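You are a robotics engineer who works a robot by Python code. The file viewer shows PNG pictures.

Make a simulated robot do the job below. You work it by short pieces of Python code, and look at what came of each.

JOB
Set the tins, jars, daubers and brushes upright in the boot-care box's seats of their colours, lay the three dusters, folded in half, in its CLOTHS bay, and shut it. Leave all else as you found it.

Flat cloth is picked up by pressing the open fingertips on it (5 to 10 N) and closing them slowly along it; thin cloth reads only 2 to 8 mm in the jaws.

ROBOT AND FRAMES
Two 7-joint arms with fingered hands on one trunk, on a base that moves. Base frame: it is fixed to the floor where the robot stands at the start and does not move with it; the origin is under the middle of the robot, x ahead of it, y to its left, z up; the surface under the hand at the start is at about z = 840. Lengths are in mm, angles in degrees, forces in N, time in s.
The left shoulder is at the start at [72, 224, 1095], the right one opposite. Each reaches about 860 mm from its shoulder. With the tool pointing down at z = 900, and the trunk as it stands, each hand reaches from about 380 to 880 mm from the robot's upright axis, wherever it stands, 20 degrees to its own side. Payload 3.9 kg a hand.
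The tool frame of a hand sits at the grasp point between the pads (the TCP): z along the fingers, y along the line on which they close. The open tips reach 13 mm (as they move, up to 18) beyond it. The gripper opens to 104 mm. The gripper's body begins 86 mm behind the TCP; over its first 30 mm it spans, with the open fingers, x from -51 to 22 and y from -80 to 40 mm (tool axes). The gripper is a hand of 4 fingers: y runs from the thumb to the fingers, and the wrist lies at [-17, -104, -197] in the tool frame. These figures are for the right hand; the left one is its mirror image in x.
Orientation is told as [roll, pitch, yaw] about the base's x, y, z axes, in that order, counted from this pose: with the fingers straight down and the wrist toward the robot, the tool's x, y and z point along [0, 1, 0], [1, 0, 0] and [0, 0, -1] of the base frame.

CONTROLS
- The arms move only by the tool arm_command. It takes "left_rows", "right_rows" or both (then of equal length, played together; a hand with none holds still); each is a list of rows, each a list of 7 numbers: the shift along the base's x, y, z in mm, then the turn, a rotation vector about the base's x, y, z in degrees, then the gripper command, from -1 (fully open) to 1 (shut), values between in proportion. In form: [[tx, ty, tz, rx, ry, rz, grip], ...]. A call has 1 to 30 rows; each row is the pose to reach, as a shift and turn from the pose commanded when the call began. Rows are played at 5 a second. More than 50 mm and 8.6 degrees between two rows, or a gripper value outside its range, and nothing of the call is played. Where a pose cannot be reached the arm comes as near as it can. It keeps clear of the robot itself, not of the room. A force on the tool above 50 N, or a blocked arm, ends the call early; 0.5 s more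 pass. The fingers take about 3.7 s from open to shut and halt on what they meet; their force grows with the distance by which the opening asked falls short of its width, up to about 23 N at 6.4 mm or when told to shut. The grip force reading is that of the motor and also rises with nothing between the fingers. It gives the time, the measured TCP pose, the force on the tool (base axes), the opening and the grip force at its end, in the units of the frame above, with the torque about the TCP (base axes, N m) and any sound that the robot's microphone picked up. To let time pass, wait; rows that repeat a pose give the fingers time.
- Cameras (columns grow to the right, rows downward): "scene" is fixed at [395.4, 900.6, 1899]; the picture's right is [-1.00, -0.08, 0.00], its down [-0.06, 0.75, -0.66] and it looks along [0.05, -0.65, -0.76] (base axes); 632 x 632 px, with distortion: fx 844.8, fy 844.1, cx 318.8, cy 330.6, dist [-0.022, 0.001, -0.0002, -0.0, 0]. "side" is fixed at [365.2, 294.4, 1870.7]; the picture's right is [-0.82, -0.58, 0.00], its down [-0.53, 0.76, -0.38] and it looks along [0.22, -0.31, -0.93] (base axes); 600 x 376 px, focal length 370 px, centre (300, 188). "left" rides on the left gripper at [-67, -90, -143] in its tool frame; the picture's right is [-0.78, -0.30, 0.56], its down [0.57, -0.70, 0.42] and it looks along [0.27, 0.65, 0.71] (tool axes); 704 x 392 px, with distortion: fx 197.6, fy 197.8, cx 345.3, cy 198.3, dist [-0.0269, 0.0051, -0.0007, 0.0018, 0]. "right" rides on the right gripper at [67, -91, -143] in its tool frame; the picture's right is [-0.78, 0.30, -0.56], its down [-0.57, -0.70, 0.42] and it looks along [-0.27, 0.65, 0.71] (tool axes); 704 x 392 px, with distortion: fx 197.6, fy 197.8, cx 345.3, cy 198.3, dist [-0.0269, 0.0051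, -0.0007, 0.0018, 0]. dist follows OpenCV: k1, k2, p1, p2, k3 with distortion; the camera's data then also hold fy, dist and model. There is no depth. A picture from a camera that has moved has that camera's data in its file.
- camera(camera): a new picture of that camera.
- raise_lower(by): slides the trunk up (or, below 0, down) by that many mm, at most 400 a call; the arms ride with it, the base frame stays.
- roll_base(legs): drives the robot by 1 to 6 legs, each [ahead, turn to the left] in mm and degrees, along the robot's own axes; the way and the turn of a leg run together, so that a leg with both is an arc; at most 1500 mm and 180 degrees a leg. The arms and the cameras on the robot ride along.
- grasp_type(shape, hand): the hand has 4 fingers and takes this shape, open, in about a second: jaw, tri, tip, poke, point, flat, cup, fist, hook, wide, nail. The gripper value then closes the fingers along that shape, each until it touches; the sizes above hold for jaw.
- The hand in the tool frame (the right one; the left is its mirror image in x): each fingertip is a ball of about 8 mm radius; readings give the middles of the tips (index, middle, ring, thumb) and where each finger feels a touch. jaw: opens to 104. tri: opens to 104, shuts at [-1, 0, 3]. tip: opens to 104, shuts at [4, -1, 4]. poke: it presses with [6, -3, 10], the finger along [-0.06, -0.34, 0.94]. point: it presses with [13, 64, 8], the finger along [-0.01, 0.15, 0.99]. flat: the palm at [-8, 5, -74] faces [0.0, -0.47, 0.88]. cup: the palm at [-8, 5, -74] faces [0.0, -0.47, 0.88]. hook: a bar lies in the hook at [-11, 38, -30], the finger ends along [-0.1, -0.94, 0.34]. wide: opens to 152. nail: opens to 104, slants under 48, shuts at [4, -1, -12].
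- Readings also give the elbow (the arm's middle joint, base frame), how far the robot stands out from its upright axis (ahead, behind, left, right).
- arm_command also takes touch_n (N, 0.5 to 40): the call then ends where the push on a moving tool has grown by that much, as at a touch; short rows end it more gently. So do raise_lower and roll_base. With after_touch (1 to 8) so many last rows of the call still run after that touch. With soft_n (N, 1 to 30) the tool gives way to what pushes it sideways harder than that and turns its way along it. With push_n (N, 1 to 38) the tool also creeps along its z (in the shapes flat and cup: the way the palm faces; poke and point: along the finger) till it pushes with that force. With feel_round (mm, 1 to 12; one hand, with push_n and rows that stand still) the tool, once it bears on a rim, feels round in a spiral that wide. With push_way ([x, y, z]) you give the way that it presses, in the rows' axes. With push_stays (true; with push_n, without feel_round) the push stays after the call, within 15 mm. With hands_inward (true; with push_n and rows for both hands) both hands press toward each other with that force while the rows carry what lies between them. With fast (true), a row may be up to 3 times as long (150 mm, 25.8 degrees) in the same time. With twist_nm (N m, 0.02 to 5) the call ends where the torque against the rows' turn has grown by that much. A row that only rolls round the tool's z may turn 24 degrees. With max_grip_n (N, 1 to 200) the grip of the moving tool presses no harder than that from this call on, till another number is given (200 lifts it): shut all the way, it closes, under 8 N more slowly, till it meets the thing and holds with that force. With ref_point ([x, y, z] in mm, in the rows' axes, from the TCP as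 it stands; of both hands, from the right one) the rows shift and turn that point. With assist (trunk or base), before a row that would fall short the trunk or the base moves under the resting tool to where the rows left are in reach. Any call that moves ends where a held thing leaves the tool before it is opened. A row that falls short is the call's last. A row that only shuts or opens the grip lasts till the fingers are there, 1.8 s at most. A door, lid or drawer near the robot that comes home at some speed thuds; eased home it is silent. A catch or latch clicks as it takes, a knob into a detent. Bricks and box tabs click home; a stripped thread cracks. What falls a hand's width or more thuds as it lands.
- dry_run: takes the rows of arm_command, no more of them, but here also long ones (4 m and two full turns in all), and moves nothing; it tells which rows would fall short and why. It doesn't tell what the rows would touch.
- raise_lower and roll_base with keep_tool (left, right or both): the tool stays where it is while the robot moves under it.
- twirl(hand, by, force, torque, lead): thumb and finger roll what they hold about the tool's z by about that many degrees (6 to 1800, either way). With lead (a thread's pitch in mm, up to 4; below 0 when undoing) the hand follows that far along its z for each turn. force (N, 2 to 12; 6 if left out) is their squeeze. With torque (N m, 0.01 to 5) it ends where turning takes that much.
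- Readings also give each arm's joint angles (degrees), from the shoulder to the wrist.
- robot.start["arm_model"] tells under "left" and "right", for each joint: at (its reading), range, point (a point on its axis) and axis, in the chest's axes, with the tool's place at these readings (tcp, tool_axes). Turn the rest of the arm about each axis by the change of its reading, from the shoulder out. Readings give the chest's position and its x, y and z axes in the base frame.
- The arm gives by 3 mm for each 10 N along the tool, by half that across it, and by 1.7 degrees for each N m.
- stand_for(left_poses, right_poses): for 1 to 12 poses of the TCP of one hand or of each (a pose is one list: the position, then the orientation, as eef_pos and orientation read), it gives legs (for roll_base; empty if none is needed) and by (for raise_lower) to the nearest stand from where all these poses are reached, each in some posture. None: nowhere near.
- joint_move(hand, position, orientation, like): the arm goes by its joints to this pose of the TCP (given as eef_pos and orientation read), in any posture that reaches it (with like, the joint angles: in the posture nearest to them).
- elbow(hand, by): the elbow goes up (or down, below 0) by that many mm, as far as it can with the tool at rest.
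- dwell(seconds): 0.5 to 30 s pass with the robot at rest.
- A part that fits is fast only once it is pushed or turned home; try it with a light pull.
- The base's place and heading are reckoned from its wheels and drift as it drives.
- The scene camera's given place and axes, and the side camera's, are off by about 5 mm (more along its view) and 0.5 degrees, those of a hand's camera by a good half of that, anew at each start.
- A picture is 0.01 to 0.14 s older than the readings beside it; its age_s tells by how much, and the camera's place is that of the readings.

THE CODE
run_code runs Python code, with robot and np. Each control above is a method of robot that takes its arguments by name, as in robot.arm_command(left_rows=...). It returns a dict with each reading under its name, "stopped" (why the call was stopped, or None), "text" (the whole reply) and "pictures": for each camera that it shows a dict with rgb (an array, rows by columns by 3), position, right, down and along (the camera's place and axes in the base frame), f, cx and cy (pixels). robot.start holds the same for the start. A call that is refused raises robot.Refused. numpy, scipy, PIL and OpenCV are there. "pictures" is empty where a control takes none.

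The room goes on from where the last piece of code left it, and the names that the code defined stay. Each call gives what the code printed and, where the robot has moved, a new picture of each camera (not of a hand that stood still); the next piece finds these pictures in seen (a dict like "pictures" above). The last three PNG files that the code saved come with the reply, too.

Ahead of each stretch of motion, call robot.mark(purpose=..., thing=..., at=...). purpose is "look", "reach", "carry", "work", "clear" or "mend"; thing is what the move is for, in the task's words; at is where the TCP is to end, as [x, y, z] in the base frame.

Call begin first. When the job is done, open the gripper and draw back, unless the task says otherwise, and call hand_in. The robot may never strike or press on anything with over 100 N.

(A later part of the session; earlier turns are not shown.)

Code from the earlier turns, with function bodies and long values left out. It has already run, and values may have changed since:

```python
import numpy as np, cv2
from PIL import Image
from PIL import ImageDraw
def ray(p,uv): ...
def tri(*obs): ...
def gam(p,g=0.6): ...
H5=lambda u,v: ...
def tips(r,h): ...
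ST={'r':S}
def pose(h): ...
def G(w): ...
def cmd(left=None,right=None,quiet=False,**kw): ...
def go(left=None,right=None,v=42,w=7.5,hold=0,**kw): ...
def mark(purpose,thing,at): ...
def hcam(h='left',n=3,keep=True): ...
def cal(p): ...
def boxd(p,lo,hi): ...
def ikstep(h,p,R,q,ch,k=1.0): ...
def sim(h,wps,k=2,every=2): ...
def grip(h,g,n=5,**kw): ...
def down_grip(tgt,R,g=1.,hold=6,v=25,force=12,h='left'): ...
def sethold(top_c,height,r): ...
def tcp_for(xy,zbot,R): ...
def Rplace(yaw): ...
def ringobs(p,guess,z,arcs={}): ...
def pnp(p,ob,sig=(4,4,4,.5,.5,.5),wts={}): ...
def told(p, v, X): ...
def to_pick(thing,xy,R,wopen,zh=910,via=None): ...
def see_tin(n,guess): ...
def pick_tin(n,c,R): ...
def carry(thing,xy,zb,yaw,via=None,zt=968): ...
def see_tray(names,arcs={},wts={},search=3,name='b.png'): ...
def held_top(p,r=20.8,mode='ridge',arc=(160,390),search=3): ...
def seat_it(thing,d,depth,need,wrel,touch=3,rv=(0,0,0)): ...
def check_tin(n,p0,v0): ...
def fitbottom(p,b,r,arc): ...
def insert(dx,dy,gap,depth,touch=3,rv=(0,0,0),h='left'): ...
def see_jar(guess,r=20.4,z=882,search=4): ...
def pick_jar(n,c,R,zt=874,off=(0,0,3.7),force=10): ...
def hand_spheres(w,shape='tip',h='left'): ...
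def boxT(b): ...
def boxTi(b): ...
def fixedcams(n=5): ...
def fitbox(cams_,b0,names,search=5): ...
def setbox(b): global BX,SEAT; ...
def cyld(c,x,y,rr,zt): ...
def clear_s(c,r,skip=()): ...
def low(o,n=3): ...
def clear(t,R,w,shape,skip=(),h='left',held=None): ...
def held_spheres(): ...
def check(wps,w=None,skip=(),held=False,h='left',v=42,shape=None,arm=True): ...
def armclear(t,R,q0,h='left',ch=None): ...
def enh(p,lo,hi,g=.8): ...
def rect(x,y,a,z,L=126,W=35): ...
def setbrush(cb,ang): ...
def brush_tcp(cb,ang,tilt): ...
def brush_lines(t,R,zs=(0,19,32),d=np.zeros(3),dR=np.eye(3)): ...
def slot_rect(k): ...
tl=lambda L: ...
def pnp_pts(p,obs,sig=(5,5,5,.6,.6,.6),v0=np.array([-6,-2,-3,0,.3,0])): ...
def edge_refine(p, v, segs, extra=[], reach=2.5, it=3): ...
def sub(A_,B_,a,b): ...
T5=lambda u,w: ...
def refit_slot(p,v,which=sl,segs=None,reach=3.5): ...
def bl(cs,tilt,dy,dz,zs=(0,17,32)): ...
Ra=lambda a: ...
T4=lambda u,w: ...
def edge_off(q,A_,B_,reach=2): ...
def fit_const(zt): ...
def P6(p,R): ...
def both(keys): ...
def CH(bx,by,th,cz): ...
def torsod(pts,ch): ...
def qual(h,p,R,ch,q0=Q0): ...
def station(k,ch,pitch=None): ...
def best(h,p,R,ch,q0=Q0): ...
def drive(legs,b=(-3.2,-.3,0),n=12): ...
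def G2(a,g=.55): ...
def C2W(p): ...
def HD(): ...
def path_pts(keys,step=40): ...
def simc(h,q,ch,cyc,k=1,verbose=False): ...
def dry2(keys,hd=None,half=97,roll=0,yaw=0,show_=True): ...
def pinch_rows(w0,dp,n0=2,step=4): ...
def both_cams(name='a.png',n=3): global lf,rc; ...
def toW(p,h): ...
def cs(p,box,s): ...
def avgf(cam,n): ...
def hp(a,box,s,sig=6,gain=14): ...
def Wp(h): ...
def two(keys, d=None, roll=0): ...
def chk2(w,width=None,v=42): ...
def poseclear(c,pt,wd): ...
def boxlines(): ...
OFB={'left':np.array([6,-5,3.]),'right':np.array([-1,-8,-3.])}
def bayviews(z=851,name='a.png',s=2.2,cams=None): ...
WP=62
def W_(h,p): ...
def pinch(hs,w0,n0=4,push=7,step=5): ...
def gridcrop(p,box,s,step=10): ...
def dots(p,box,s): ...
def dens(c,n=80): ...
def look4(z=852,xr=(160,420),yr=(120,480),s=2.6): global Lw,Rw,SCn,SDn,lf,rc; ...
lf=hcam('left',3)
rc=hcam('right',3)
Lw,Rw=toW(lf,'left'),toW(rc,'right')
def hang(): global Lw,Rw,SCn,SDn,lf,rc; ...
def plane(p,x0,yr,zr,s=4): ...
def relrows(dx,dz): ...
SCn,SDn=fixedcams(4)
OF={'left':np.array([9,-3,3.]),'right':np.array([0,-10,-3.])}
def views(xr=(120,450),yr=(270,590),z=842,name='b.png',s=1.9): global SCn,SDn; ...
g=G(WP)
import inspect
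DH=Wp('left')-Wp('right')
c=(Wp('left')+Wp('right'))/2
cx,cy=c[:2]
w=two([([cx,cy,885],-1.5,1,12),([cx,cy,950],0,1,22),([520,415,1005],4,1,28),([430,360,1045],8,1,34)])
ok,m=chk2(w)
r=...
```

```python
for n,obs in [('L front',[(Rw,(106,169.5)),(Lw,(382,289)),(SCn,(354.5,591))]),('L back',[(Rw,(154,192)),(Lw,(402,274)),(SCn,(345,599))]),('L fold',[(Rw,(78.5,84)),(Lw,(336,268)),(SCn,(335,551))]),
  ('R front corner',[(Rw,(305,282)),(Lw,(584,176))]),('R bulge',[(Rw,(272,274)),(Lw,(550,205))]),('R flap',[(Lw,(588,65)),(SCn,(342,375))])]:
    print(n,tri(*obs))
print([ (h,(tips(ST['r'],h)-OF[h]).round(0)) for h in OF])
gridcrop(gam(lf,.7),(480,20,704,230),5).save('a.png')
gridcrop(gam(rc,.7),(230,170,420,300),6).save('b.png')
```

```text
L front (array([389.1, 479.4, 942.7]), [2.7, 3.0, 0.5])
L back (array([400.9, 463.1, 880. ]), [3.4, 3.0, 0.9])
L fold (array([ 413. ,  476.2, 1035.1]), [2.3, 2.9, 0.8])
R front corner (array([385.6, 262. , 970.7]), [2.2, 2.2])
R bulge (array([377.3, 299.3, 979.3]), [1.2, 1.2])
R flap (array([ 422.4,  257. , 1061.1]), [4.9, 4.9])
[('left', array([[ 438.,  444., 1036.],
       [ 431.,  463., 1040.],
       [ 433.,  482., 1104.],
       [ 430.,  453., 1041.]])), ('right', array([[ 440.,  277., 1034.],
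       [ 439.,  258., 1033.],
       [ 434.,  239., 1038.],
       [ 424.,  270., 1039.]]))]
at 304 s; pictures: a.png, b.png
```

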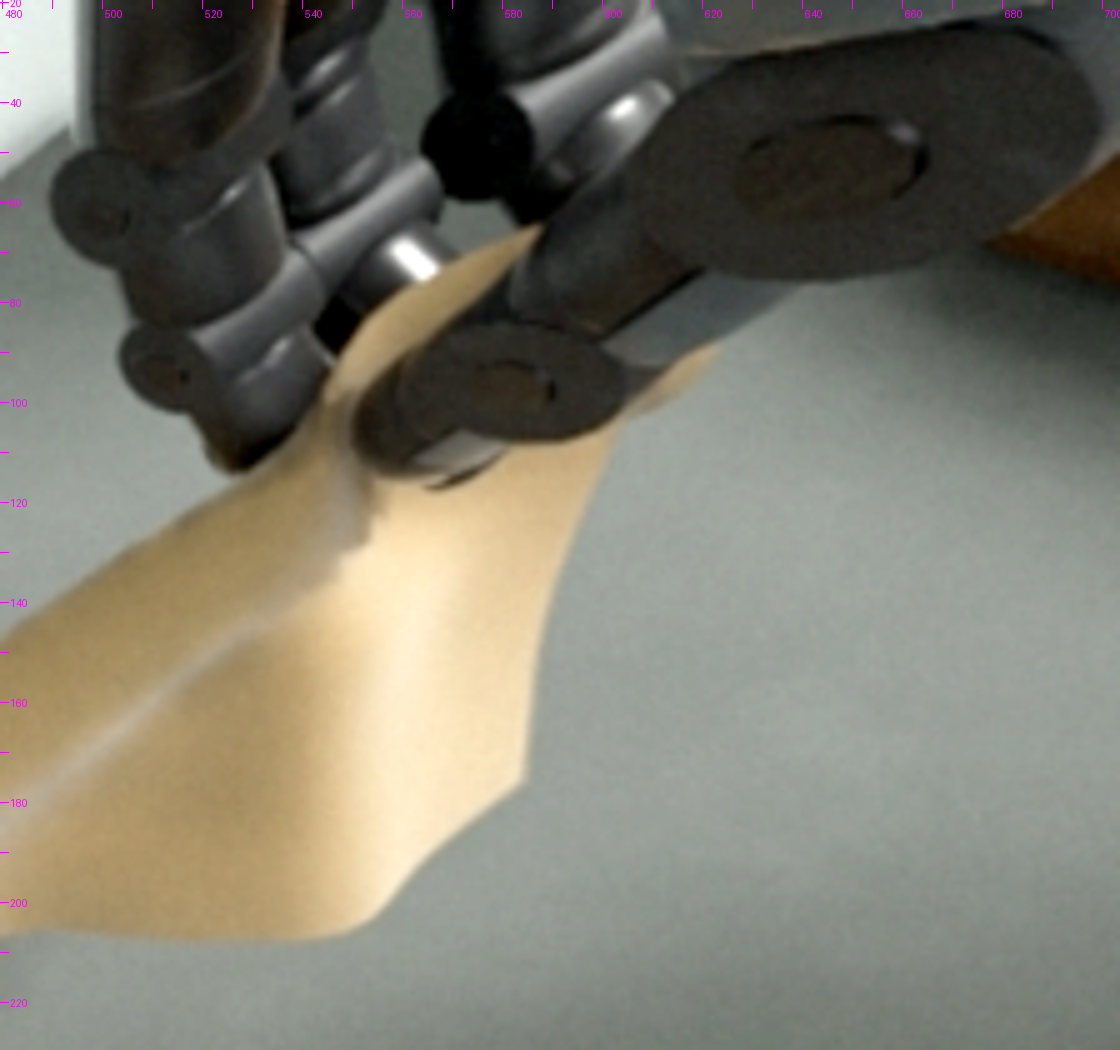

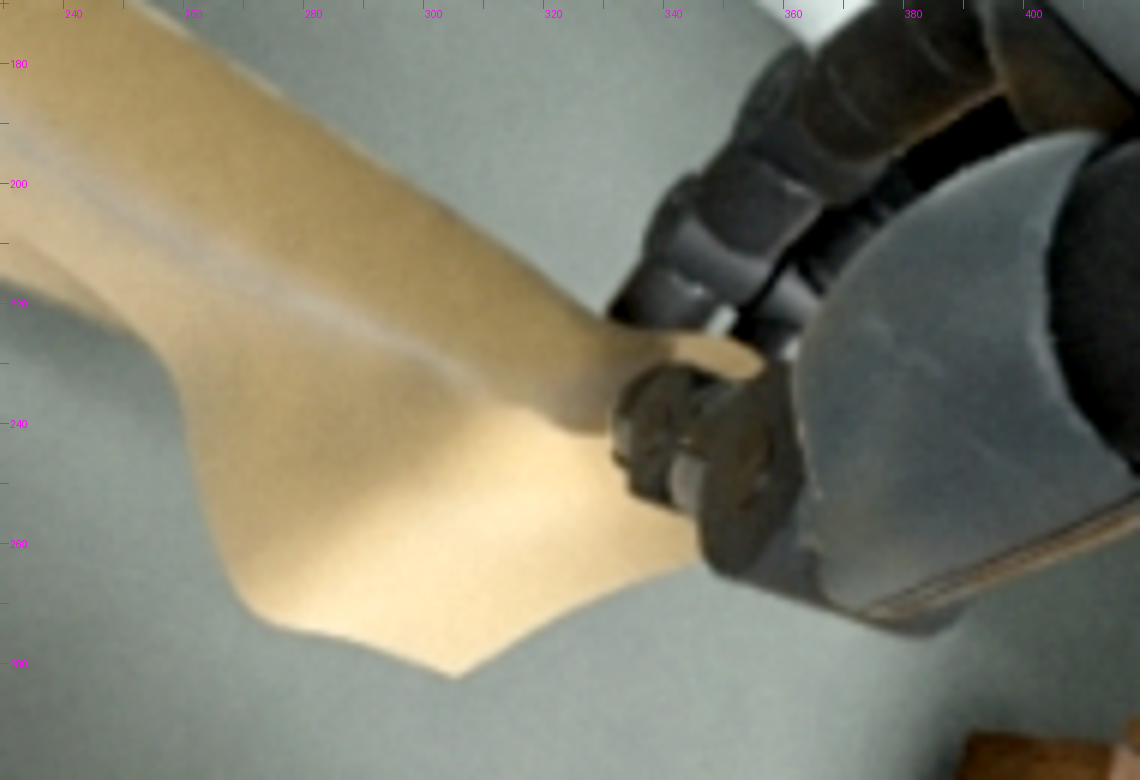

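```python
from scipy.optimize import minimize
import time
def sim2d(path,c=20.,mu=.7,LA=97,LB=156,ds=5.,floor=852.,wall=209.,splay=10,step=2.):
    nA,nB=int(round(LA/ds)),int(round(LB/ds));Bq=c**3
    def pts(p0,th):return p0+np.vstack([[0,0],np.cumsum(ds*np.c_[np.sin(th),-np.cos(th)],0)])
    K=20.
    def ext(P,P0,N,fl):
        E=(P[:,1]*ds).sum();g=np.zeros_like(P);g[:,1]=ds
        pen=np.maximum(fl-P[:,1],0);E+=.5*K*(pen**2).sum();g[:,1]-=K*pen
        pw=np.maximum(wall-P[:,0],0)*(P[:,1]<910);E+=.5*K*(pw**2).sum();g[:,0]-=K*pw
        d=P[:,0]-P0[:,0];s=np.sqrt(d*d+.01);E+=(mu*N*s).sum();g[:,0]+=mu*N*d/s
        return E,g,K*pen
    def gth(g,th):
        S=np.cumsum(g[::-1],0)[::-1][1:];return ds*(S[:,0]*np.cos(th)+S[:,1]*np.sin(th))
    def solve(p0,a0,th,P0,N,fl):
        def f(t):
            P=pts(p0,t);E,g,_=ext(P,P0,N,fl);d=np.diff(np.r_[a0,t]);E+=.5*Bq/ds*(d*d).sum()
            return E,gth(g,t)+Bq/ds*(d-np.r_[d[1:],0])
        t=minimize(f,th,jac=True,method='L-BFGS-B',options=dict(maxiter=150)).x;P=pts(p0,t)
        return t,P,.5*N+.5*ext(P,P0,N,fl)[2]
    path=np.array(path,float);S=np.r_[0,np.cumsum(np.linalg.norm(np.diff(path[:,:2],axis=0),axis=1))]
    ss=np.linspace(0,S[-1],int(S[-1]/step)+1);Q=np.stack([np.interp(ss,S,path[:,k]) for k in range(3)],1)
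    st={'A':[np.zeros(nA),None,np.zeros(nA+1)],'B':[np.zeros(nB),None,np.zeros(nB+1)]};fr=[]
    for q in Q:
        for k,sp,fl in(('A',-splay,floor+3),('B',0,floor)):
            th,P,N=st[k]
            if P is None:P=pts(q[:2],th)
            st[k]=list(solve(q[:2],np.radians(-q[2]+sp),th,P,N,fl))
        fr.append((st['A'][1].copy(),st['B'][1].copy()))
    # release
    P=np.vstack([st['B'][1][::-1],st['A'][1][1:]]);N=np.r_[st['B'][2][::-1],st['A'][2][1:]]
    th=np.r_[st['B'][0][::-1]+np.pi,st['A'][0]+2*np.pi]
    fl=np.r_[np.full(nB-8,floor),np.full(nA+9,floor+3)];x=np.r_[P[0]/50,th]
    for it in range(60):
        P0=P.copy();kv=max(.02,8*.8**it)
        def f(x):
            t=x[2:];P=pts(x[:2]*50,t);E,g,_=ext(P,P0,N,fl);d=np.diff(t);E+=.5*Bq/ds*(d*d).sum()+.5*kv*((P-P0)**2).sum();g=g+kv*(P-P0)
            return E,np.r_[g.sum(0)*50,gth(g,t)+Bq/ds*(np.r_[0,d]-np.r_[d,0])]
        x=minimize(f,x,jac=True,method='L-BFGS-B',options=dict(maxiter=200)).x;P=pts(x[:2]*50,x[2:]);N=.5*N+.5*ext(P,P0,N,fl)[2]
    return fr,P
def draw2d(fr,P,s=2.2):
    im=Image.new('RGB',(int(200*s),int(200*s)),'white');d=ImageDraw.Draw(im);f=lambda X:[((a-190)*s,(1040-b)*s) for a,b in X]
    d.line(f([(209,910),(209,852),(368,852),(368,874)]),fill='black')
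    for i in np.linspace(0,len(fr)-1,7).astype(int):d.line(f(fr[i][0]),fill='red');d.line(f(fr[i][1]),fill='blue')
    d.line(f(P),fill='green',width=3);d.text((200,5),'B %.0f A %.0f fold %.0f h %.0f'%(P[0,0],P[-1,0],P[:,0].max(),P[:,1].max()-852),fill='black');return np.array(im)
t0=time.time()
paths=[[(240,1020,14),(240,1005,14),(275,975,12),(262,950,12),(272,920,10),(292,888,5)],
       [(228,1020,14),(228,1005,14),(262,978,12),(240,950,14),(258,920,12),(285,888,8)]]
R_=[[draw2d(*sim2d(p,c=c_)) for c_ in(13,20,28)] for p in paths]
Image.fromarray(np.vstack([np.hstack(r_) for r_ in R_])).save('a.png');print(time.time()-t0)
# back layer's lower edge
for uv in[(154,192),(180,198),(215,211),(250,225)]:
    c_,v_=ray(Rw,uv);print(uv,(c_+v_*(880-c_[2])/v_[2]).round())
```

```text
2.9119508266448975
(154, 192) [404. 465. 880.]
(180, 198) [414. 439. 880.]
(215, 211) [422. 396. 880.]
(250, 225) [430. 347. 880.]
at 304 s; pictures: a.png
```

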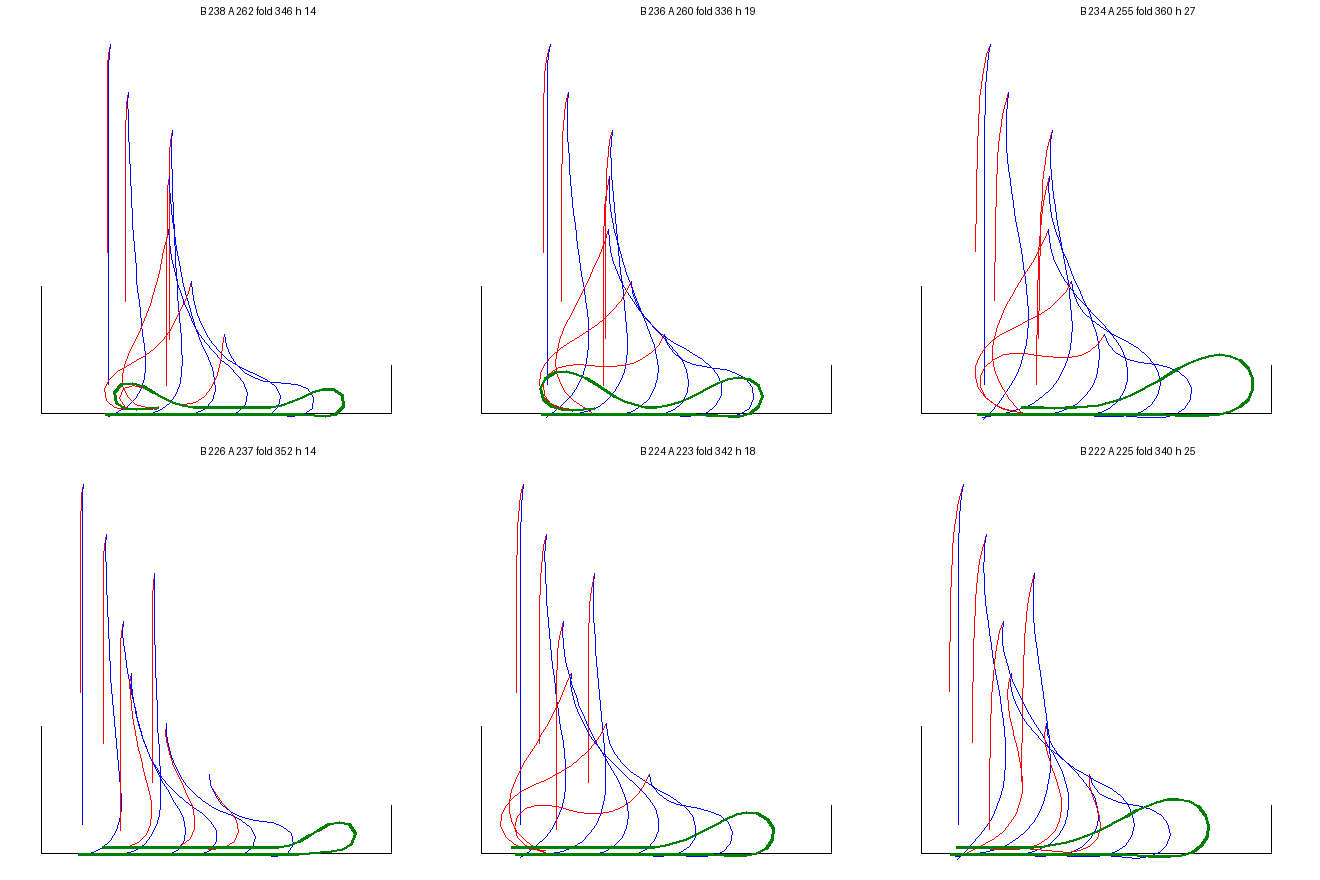

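```python
cands={'a':[(232,1025,14),(226,1010,14),(246,990,13),(250,982,13),(232,968,14),(232,960,14),(254,940,12),(272,916,10),(292,890,6)],
'b':[(232,1025,14),(226,1010,14),(242,992,13),(232,975,14),(230,962,14),(252,941,12),(272,916,10),(292,890,6)],
'c':[(232,1025,14),(224,1012,14),(240,994,13),(226,978,15),(224,964,15),(248,942,12),(270,916,10),(292,890,6)],
'd':[(232,1025,14),(222,1012,15),(232,990,14),(236,965,14),(256,941,12),(274,916,10),(294,890,6)]}
for k,p in cands.items():
    out=[]
    for c_ in(14,20,28):
        for mu in(.4,.9):
            for LA,fl in((92,850),(105,855)):
                fr,P=sim2d(p,c=c_,mu=mu,LA=LA,LB=253-LA,floor=fl)
                tuck=P[-1,0]-P[-12:,0].min()>3 or P[0,0]-P[:12,0].min()>3
                out.append('%d/%d/%d%s'%(P[0,0],P[-1,0],P[:,0].max(),'T' if tuck else ''))
    print(k,out)
Image.fromarray(np.vstack([np.hstack([draw2d(*sim2d(cands[k],c=c_)) for c_ in(14,20,28)]) for k in 'bc'])).save('a.png')
```

```text
a ['222/245/354', '226/221/346', '224/248/356', '229/220/347', '220/222/340', '224/217/341', '223/238/349', '228/222/345', '216/227/337', '220/208/333', '221/243/348', '226/215/339']
b ['222/245/353', '226/225/348', '224/247/356', '228/227/350', '219/225/341', '224/214/339', '223/239/349', '227/219/344', '216/226/337', '220/208/333', '221/241/347', '226/218/340']
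c ['217/241/349', '225/217/343', '223/244/353', '228/222/347', '218/222/338', '223/214/339', '222/237/348', '227/219/344', '214/220/333', '220/208/333', '220/239/345', '226/217/339']
d ['218/249/354', '221/233/349', '221/252/356', '223/235/352', '216/239/345', '219/213/336', '220/246/350', '222/225/343', '271/255/312T', '264/211/301T', '219/245/347', '222/214/336']
at 304 s; pictures: a.png
```

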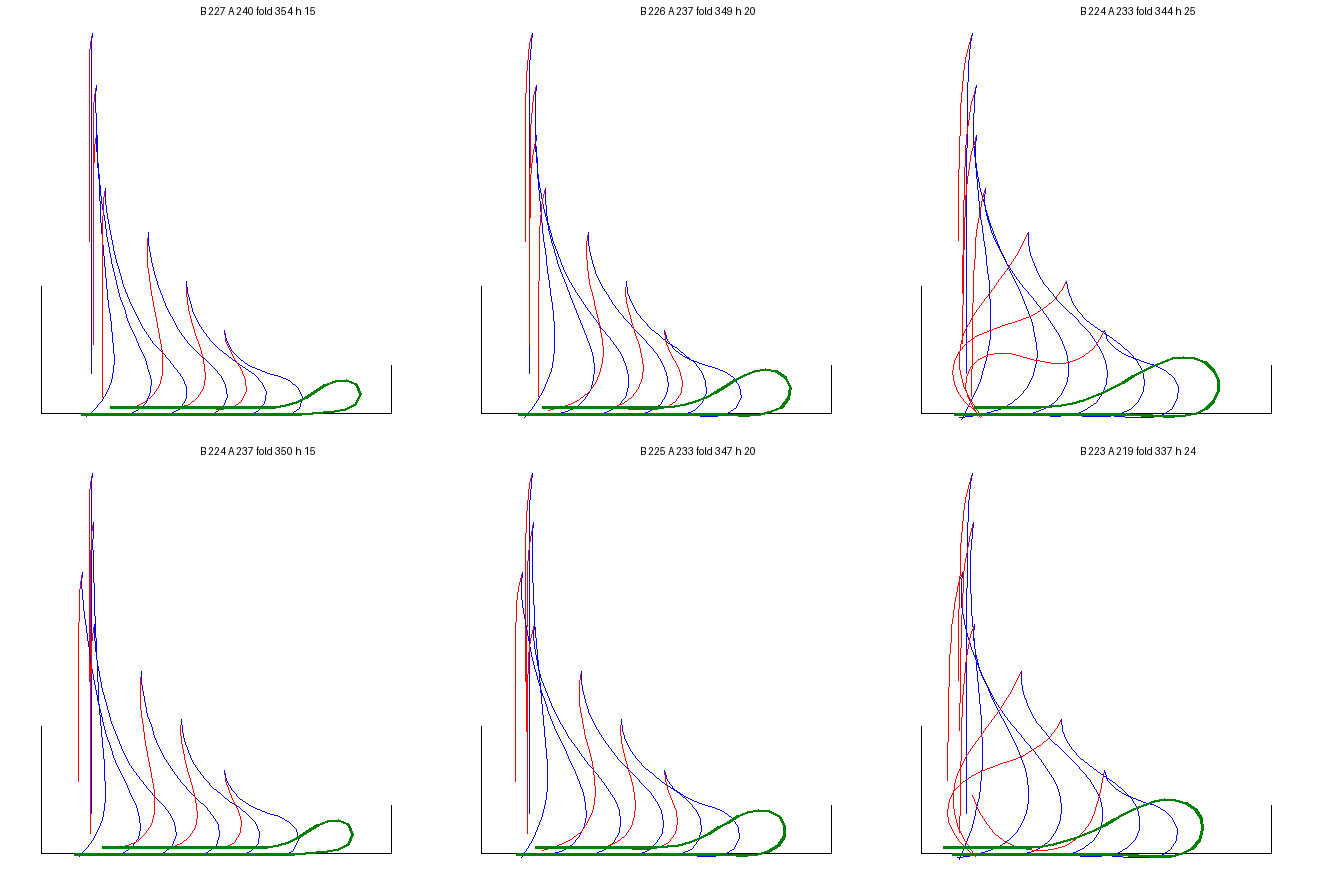

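```python
w1=two([([365,200,1084],10,1,42)])
OF=dict(OFB);DH=np.array([7,181.,0])
w2=two([([338,20,1088],11,1,42),([300,-95,1086],13,1,34),([256,-113,1076],14,1,22),([244,-114,1052],14,1,16),([229,-114,1022],14,1,14)])
w={h:w1[h]+w2[h] for h in w1}
ok,m=chk2(w)
if ok and m>15:
    mark('carry','tan duster',w['left'][-1][0]);r=go(**w)
    hang()
```

```text
21 rows {'left': {'front': (101.4, 20), 'leftw': (108.8, 20), 'lid': (138.9, 10), 'table': (167.7, 20)}, 'right': {'front': (101.3, 20), 'lid': (104.3, 5), 'tray2': (135.3, 20), 'lb': (149.2, 20)}} every row is in reach
left t 309.1 pos [238.4, -28.7, 1024.6] ori [0.2, 14.0, -0.1] F [0.0, 0.0, -0.3] T [-0.03, 0.0, -0.01] w 2.8 gf 20.2 elb [181.9, 325.9, 1339.9]
right t 309.1 pos [224.6, -212.8, 1019.1] ori [0.2, 14.0, 0.1] F [0.1, -0.3, 0.6] T [0.08, 0.05, 0.03] w 7.1 gf 20.4 elb [-161.2, -235.0, 1117.8]
[ 232.4  -23.7 1021.6] [ 225.6 -204.8 1022.1]
at 309 s; pictures: scene, right, left, side, a.png, b.png, c.png
```

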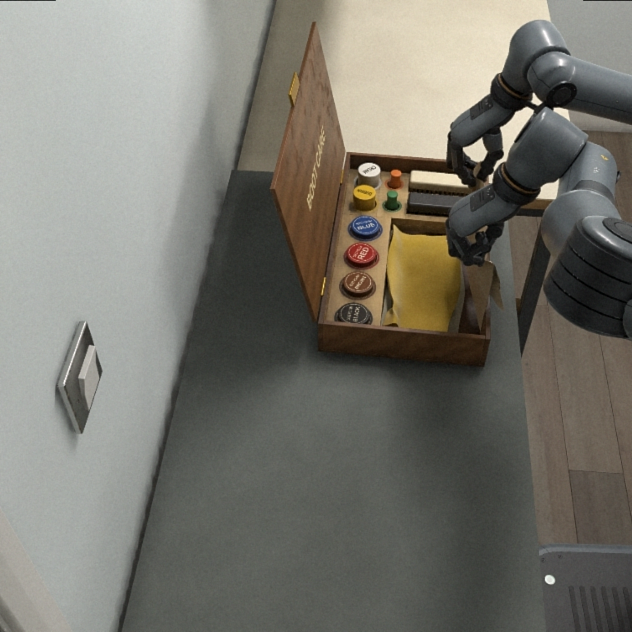

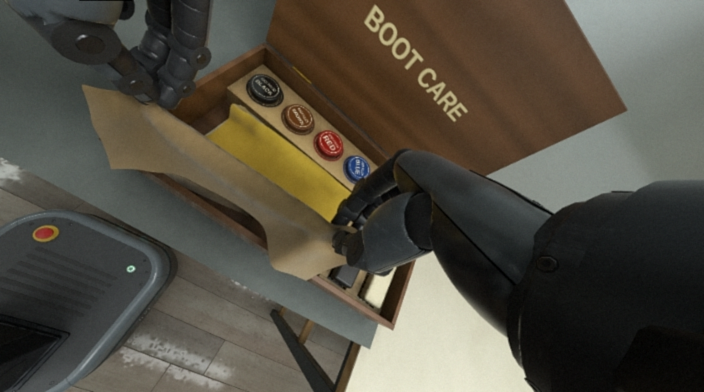

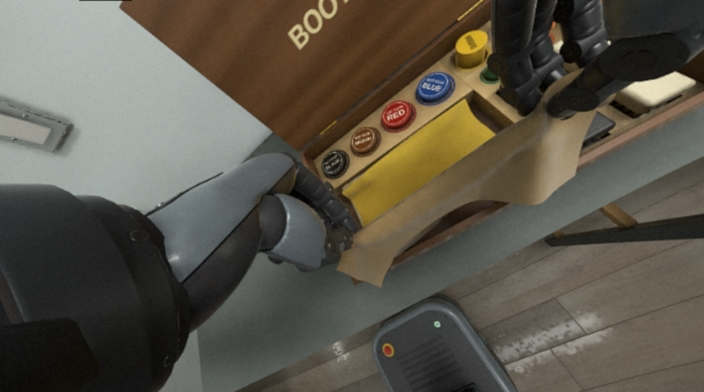

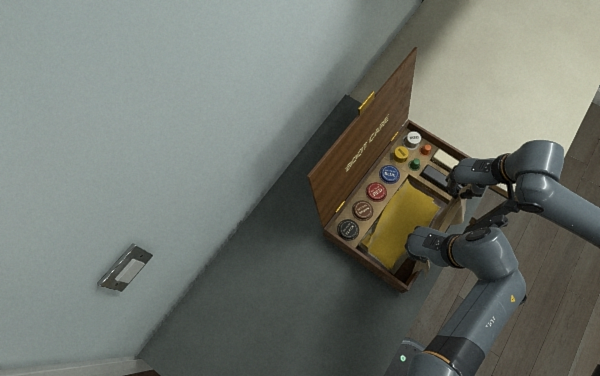

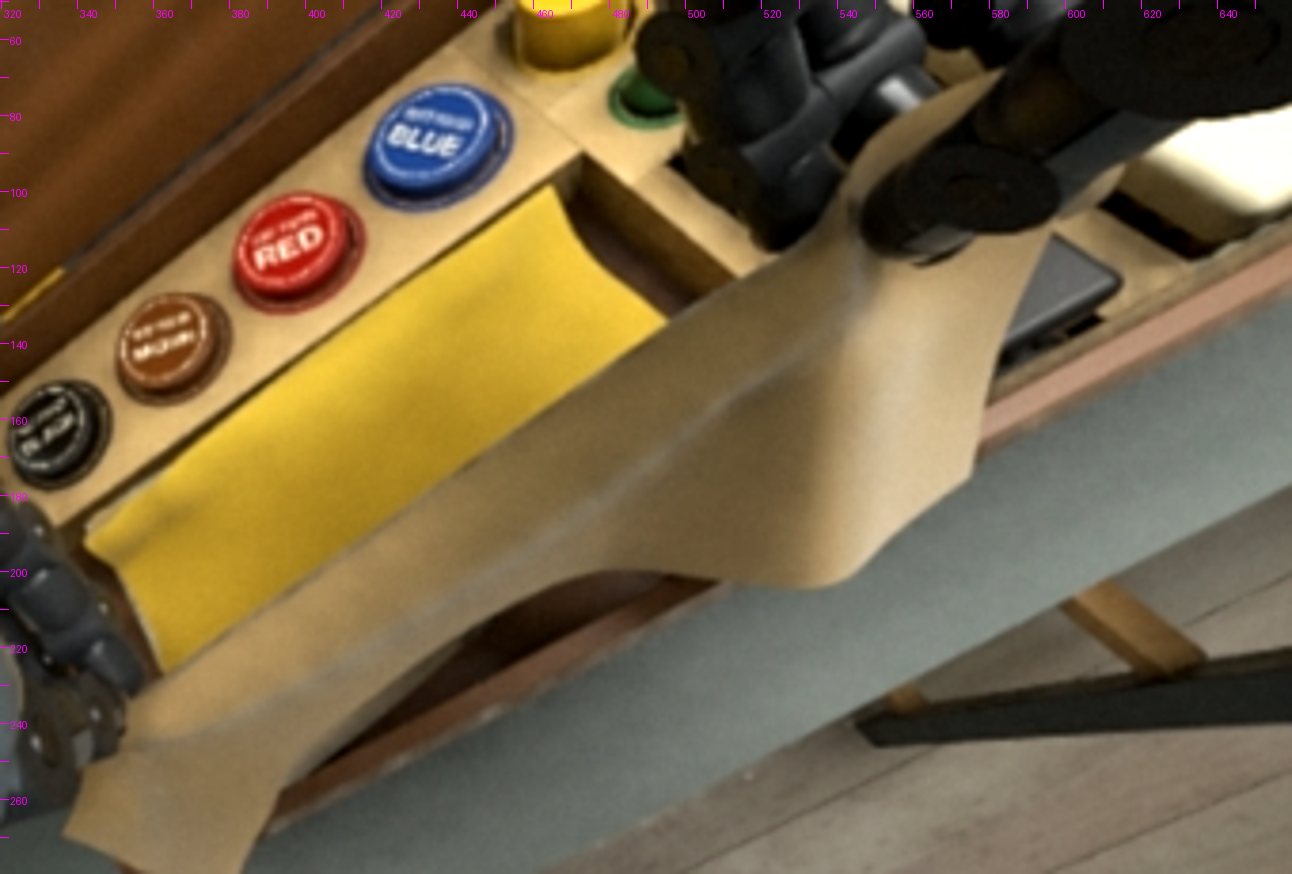

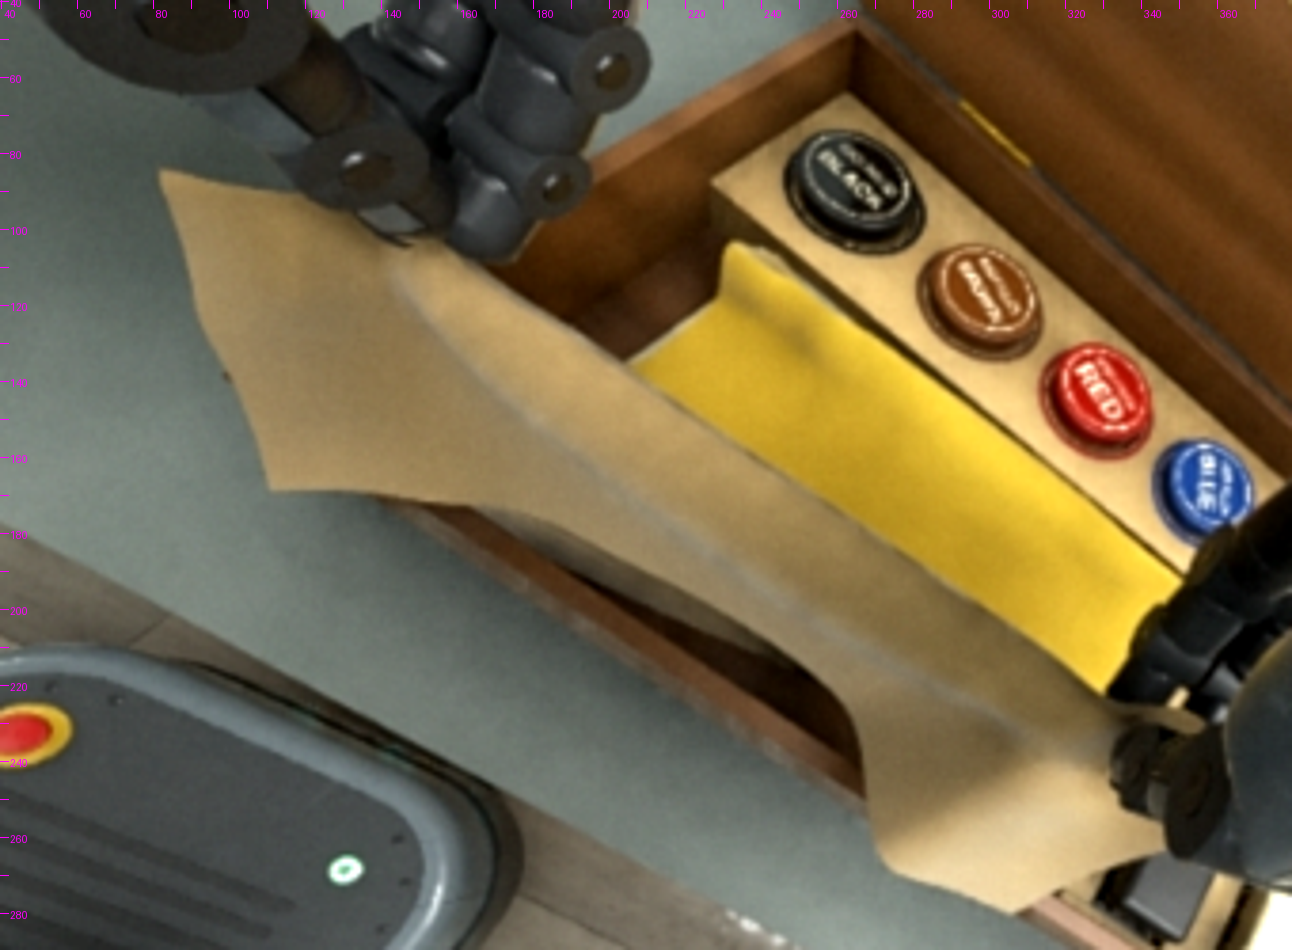

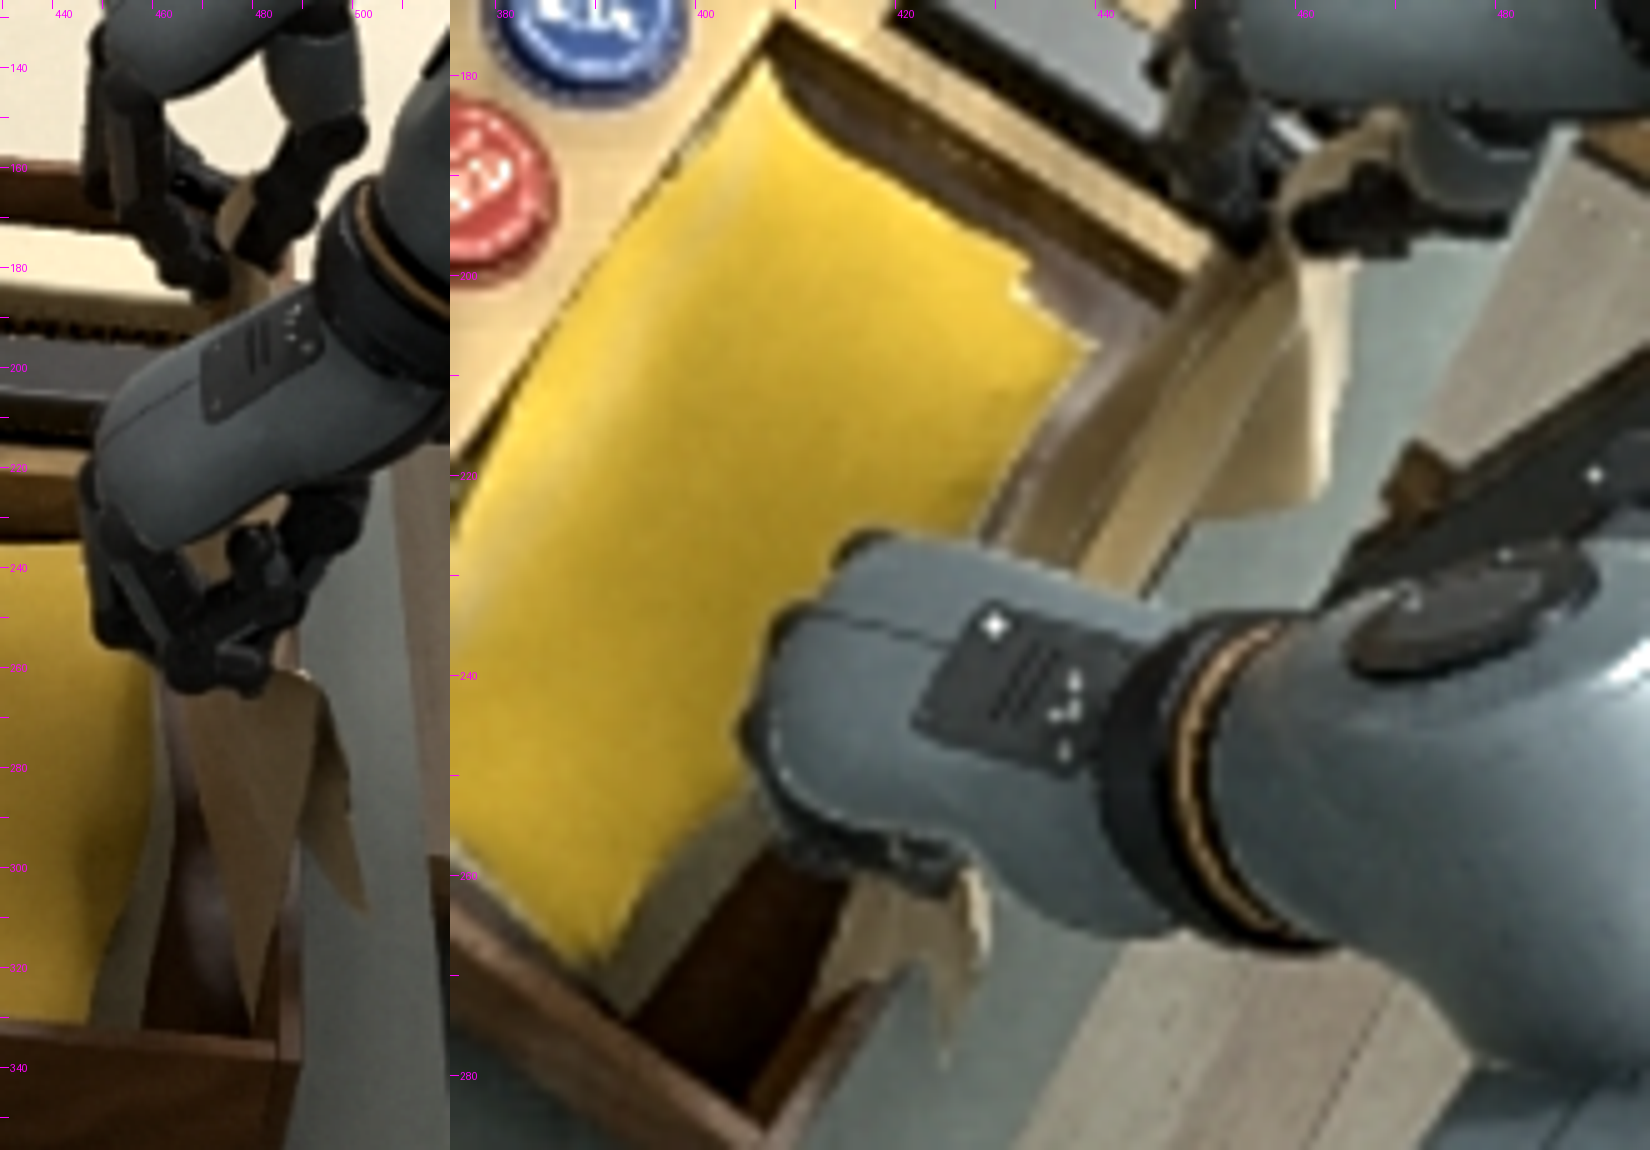

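```python
for n,obs in [('L front',[(Rw,(111,168.5)),(SDn,(424,278)),(SCn,(503,309))]),('L back',[(SDn,(411,273.5)),(SCn,(479.5,332))]),('L fold',[(Rw,(82,84.5)),(Lw,(336,269)),(SCn,(489,261))]),
  ('R front corner',[(Rw,(307,280)),(Lw,(575,175))]),('R bulge',[(Rw,(274,268)),(Lw,(540,203)),(SDn,(462,222))])]:
    print(n,tri(*obs))
for uv in[(434,218),(430,227),(444,208)]:
    c_,v_=ray(SDn,uv);print(uv,[(c_+v_*(z-c_[2])/v_[2]).round() for z in(865,885)])
for uv in[(195,198),(220,208),(245,216)]:
    c_,v_=ray(Rw,uv);print(uv,[(c_+v_*(z-c_[2])/v_[2]).round() for z in(865,885)])
for p_ in(4,7,10):
    w=two([([249,-114,1009],p_,1,12),([268,-114,988],p_,1,10),([268,-114,975],p_,1,10)]);chk2(w)
cands={'a':[(229,1022,14),(249,1009,10),(268,988,9),(268,972,9),(260,958,10),(280,938,8),(296,914,6),(308,890,3)],
'b':[(229,1022,14),(246,1010,10),(266,990,9),(264,970,9),(252,958,11),(272,938,9),(288,914,7),(302,890,4)]}
for k,p in cands.items():
    out=[]
    for c_ in(14,20,28):
        for mu in(.4,.9):
            for LA,fl in((92,850),(105,855)):
                fr,P=sim2d(p,c=c_,mu=mu,LA=LA,LB=253-LA,floor=fl)
                tuck=P[-1,0]-P[-12:,0].min()>3 or P[0,0]-P[:12,0].min()>3
                out.append('%d/%d/%d%s'%(P[0,0],P[-1,0],P[:,0].max(),'T' if tuck else ''))
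    print(k,out)
```

```text
L front (array([186.2,   2. , 932.3]), [4.5, 4.4, 0.2])
L back (array([211.4, -12.4, 858.7]), [0.0, 0.0])
L fold (array([ 214.6,   -4.3, 1025. ]), [4.1, 2.9, 6.8])
R front corner (array([ 184.2, -220.1,  937.8]), [0.9, 0.9])
R bulge (array([ 179. , -178. ,  949.5]), [2.4, 0.8, 1.9])
(434, 218) [array([ 234., -186.,  865.]), array([ 237., -177.,  885.])]
(430, 227) [array([ 231., -156.,  865.]), array([ 234., -147.,  885.])]
(444, 208) [array([ 225., -230.,  865.]), array([ 228., -220.,  885.])]
(195, 198) [array([206., -49., 865.]), array([204., -54., 885.])]
(220, 208) [array([211., -81., 865.]), array([209., -84., 885.])]
(245, 216) [array([ 220., -114.,  865.]), array([ 217., -115.,  885.])]
9 rows {'left': {'leftw': (68.9, 8), 'front': (73.2, 8), 'table': (122.0, 8), 'tray': (125.2, 8)}, 'right': {'front': (73.1, 8), 'tray2': (90.4, 8), 'gd': (111.2, 8), 'lb': (117.4, 8)}} every row is in reach
9 rows {'left': {'leftw': (68.6, 8), 'front': (73.5, 8), 'table': (121.6, 8), 'tray': (125.1, 8)}, 'right': {'front': (73.4, 8), 'tray2': (90.0, 8), 'gd': (110.5, 8), 'lb': (117.1, 8)}} every row is in reach
9 rows {'left': {'leftw': (68.3, 8), 'front': (73.7, 8), 'table': (121.2, 8), 'tray': (125.0, 8)}, 'right': {'front': (73.6, 8), 'tray2': (89.7, 8), 'gd': (109.6, 8), 'lb': (116.9, 8)}} every row is in reach
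a ['244/269/377', '249/242/367', '247/272/379', '251/251/373', '243/264/371', '247/262/348T', '246/270/376', '250/259/351T', '240/235/353', '243/235/357', '244/268/372', '248/254/369']
b ['242/262/372', '244/258/353T', '244/264/374', '249/253/360T', '240/255/366', '244/256/345T', '244/262/370', '248/254/346T', '237/243/356', '241/231/354', '242/260/367', '247/249/365']
at 309 s; pictures: scene, side
```

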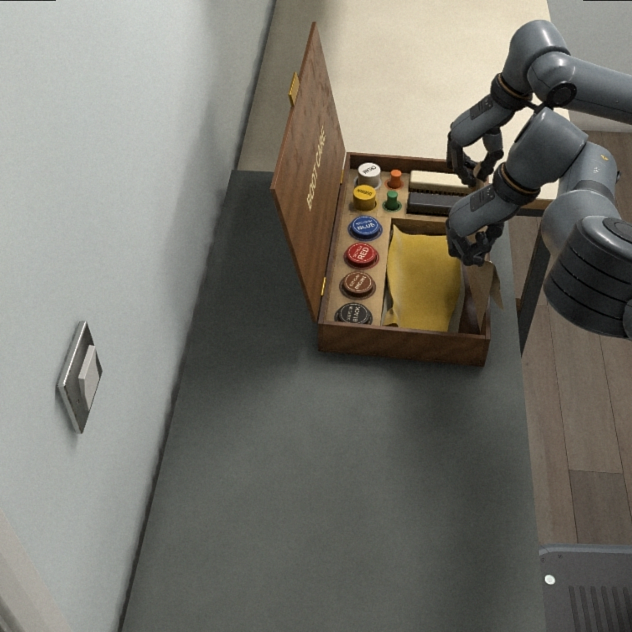

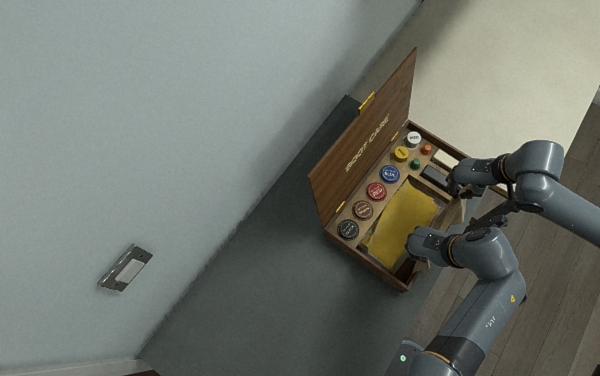

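```python
w=two([([240,-114,1015],8,1,9),([259,-114,996],4,1,10),([260,-114,984],4,1,9),([250,-114,966],5,1,9)])
ok,m=chk2(w)
def near(name='c.png'):
    global lf,rc,SCn,SDn,Lw,Rw
    lf=hcam('left',3);rc=hcam('right',3);SCn,SDn=fixedcams(5);Lw,Rw=toW(lf,'left'),toW(rc,'right')
    gridcrop(gam(lf,.7),(300,40,680,320),3.4).save('a.png');gridcrop(gam(rc,.7),(30,40,400,320),3.4).save('b.png')
    a=gridcrop(gam(SCn,.7),(370,170,510,350),6);b_=gridcrop(gam(SDn,.7),(355,165,475,295),8.3)
    im=Image.new('RGB',(a.width+b_.width,max(a.height,b_.height)));im.paste(a,(0,0));im.paste(b_,(a.width,0));im.save(name)
    print(Wp('left'),Wp('right'))
if ok and m>15:
    mark('carry','tan duster',w['left'][-1][0]);r=go(**w);near()
```

```text
10 rows {'left': {'front': (55.4, 9), 'leftw': (62.5, 9), 'table': (112.8, 9), 'tray': (132.2, 9)}, 'right': {'front': (55.3, 9), 'tray2': (81.3, 9), 'lb': (111.3, 9), 'table': (112.8, 9)}} every row is in reach
left t 311.6 pos [259.2, -28.5, 969.4] ori [-0.1, 4.9, -0.1] F [-0.1, -0.2, -0.2] T [-0.01, -0.03, 0.0] w 2.8 gf 20.4 elb [184.1, 321.2, 1291.1]
right t 311.6 pos [245.5, -212.3, 963.3] ori [0.0, 4.8, 0.3] F [0.3, -0.2, 0.6] T [0.04, 0.08, 0.03] w 7.1 gf 20.0 elb [-185.0, -208.2, 1091.2]
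[253.2 -23.5 966.4] [ 246.5 -204.3  966.3]
at 312 s; pictures: scene, right, left, side, a.png, b.png, c.png
```

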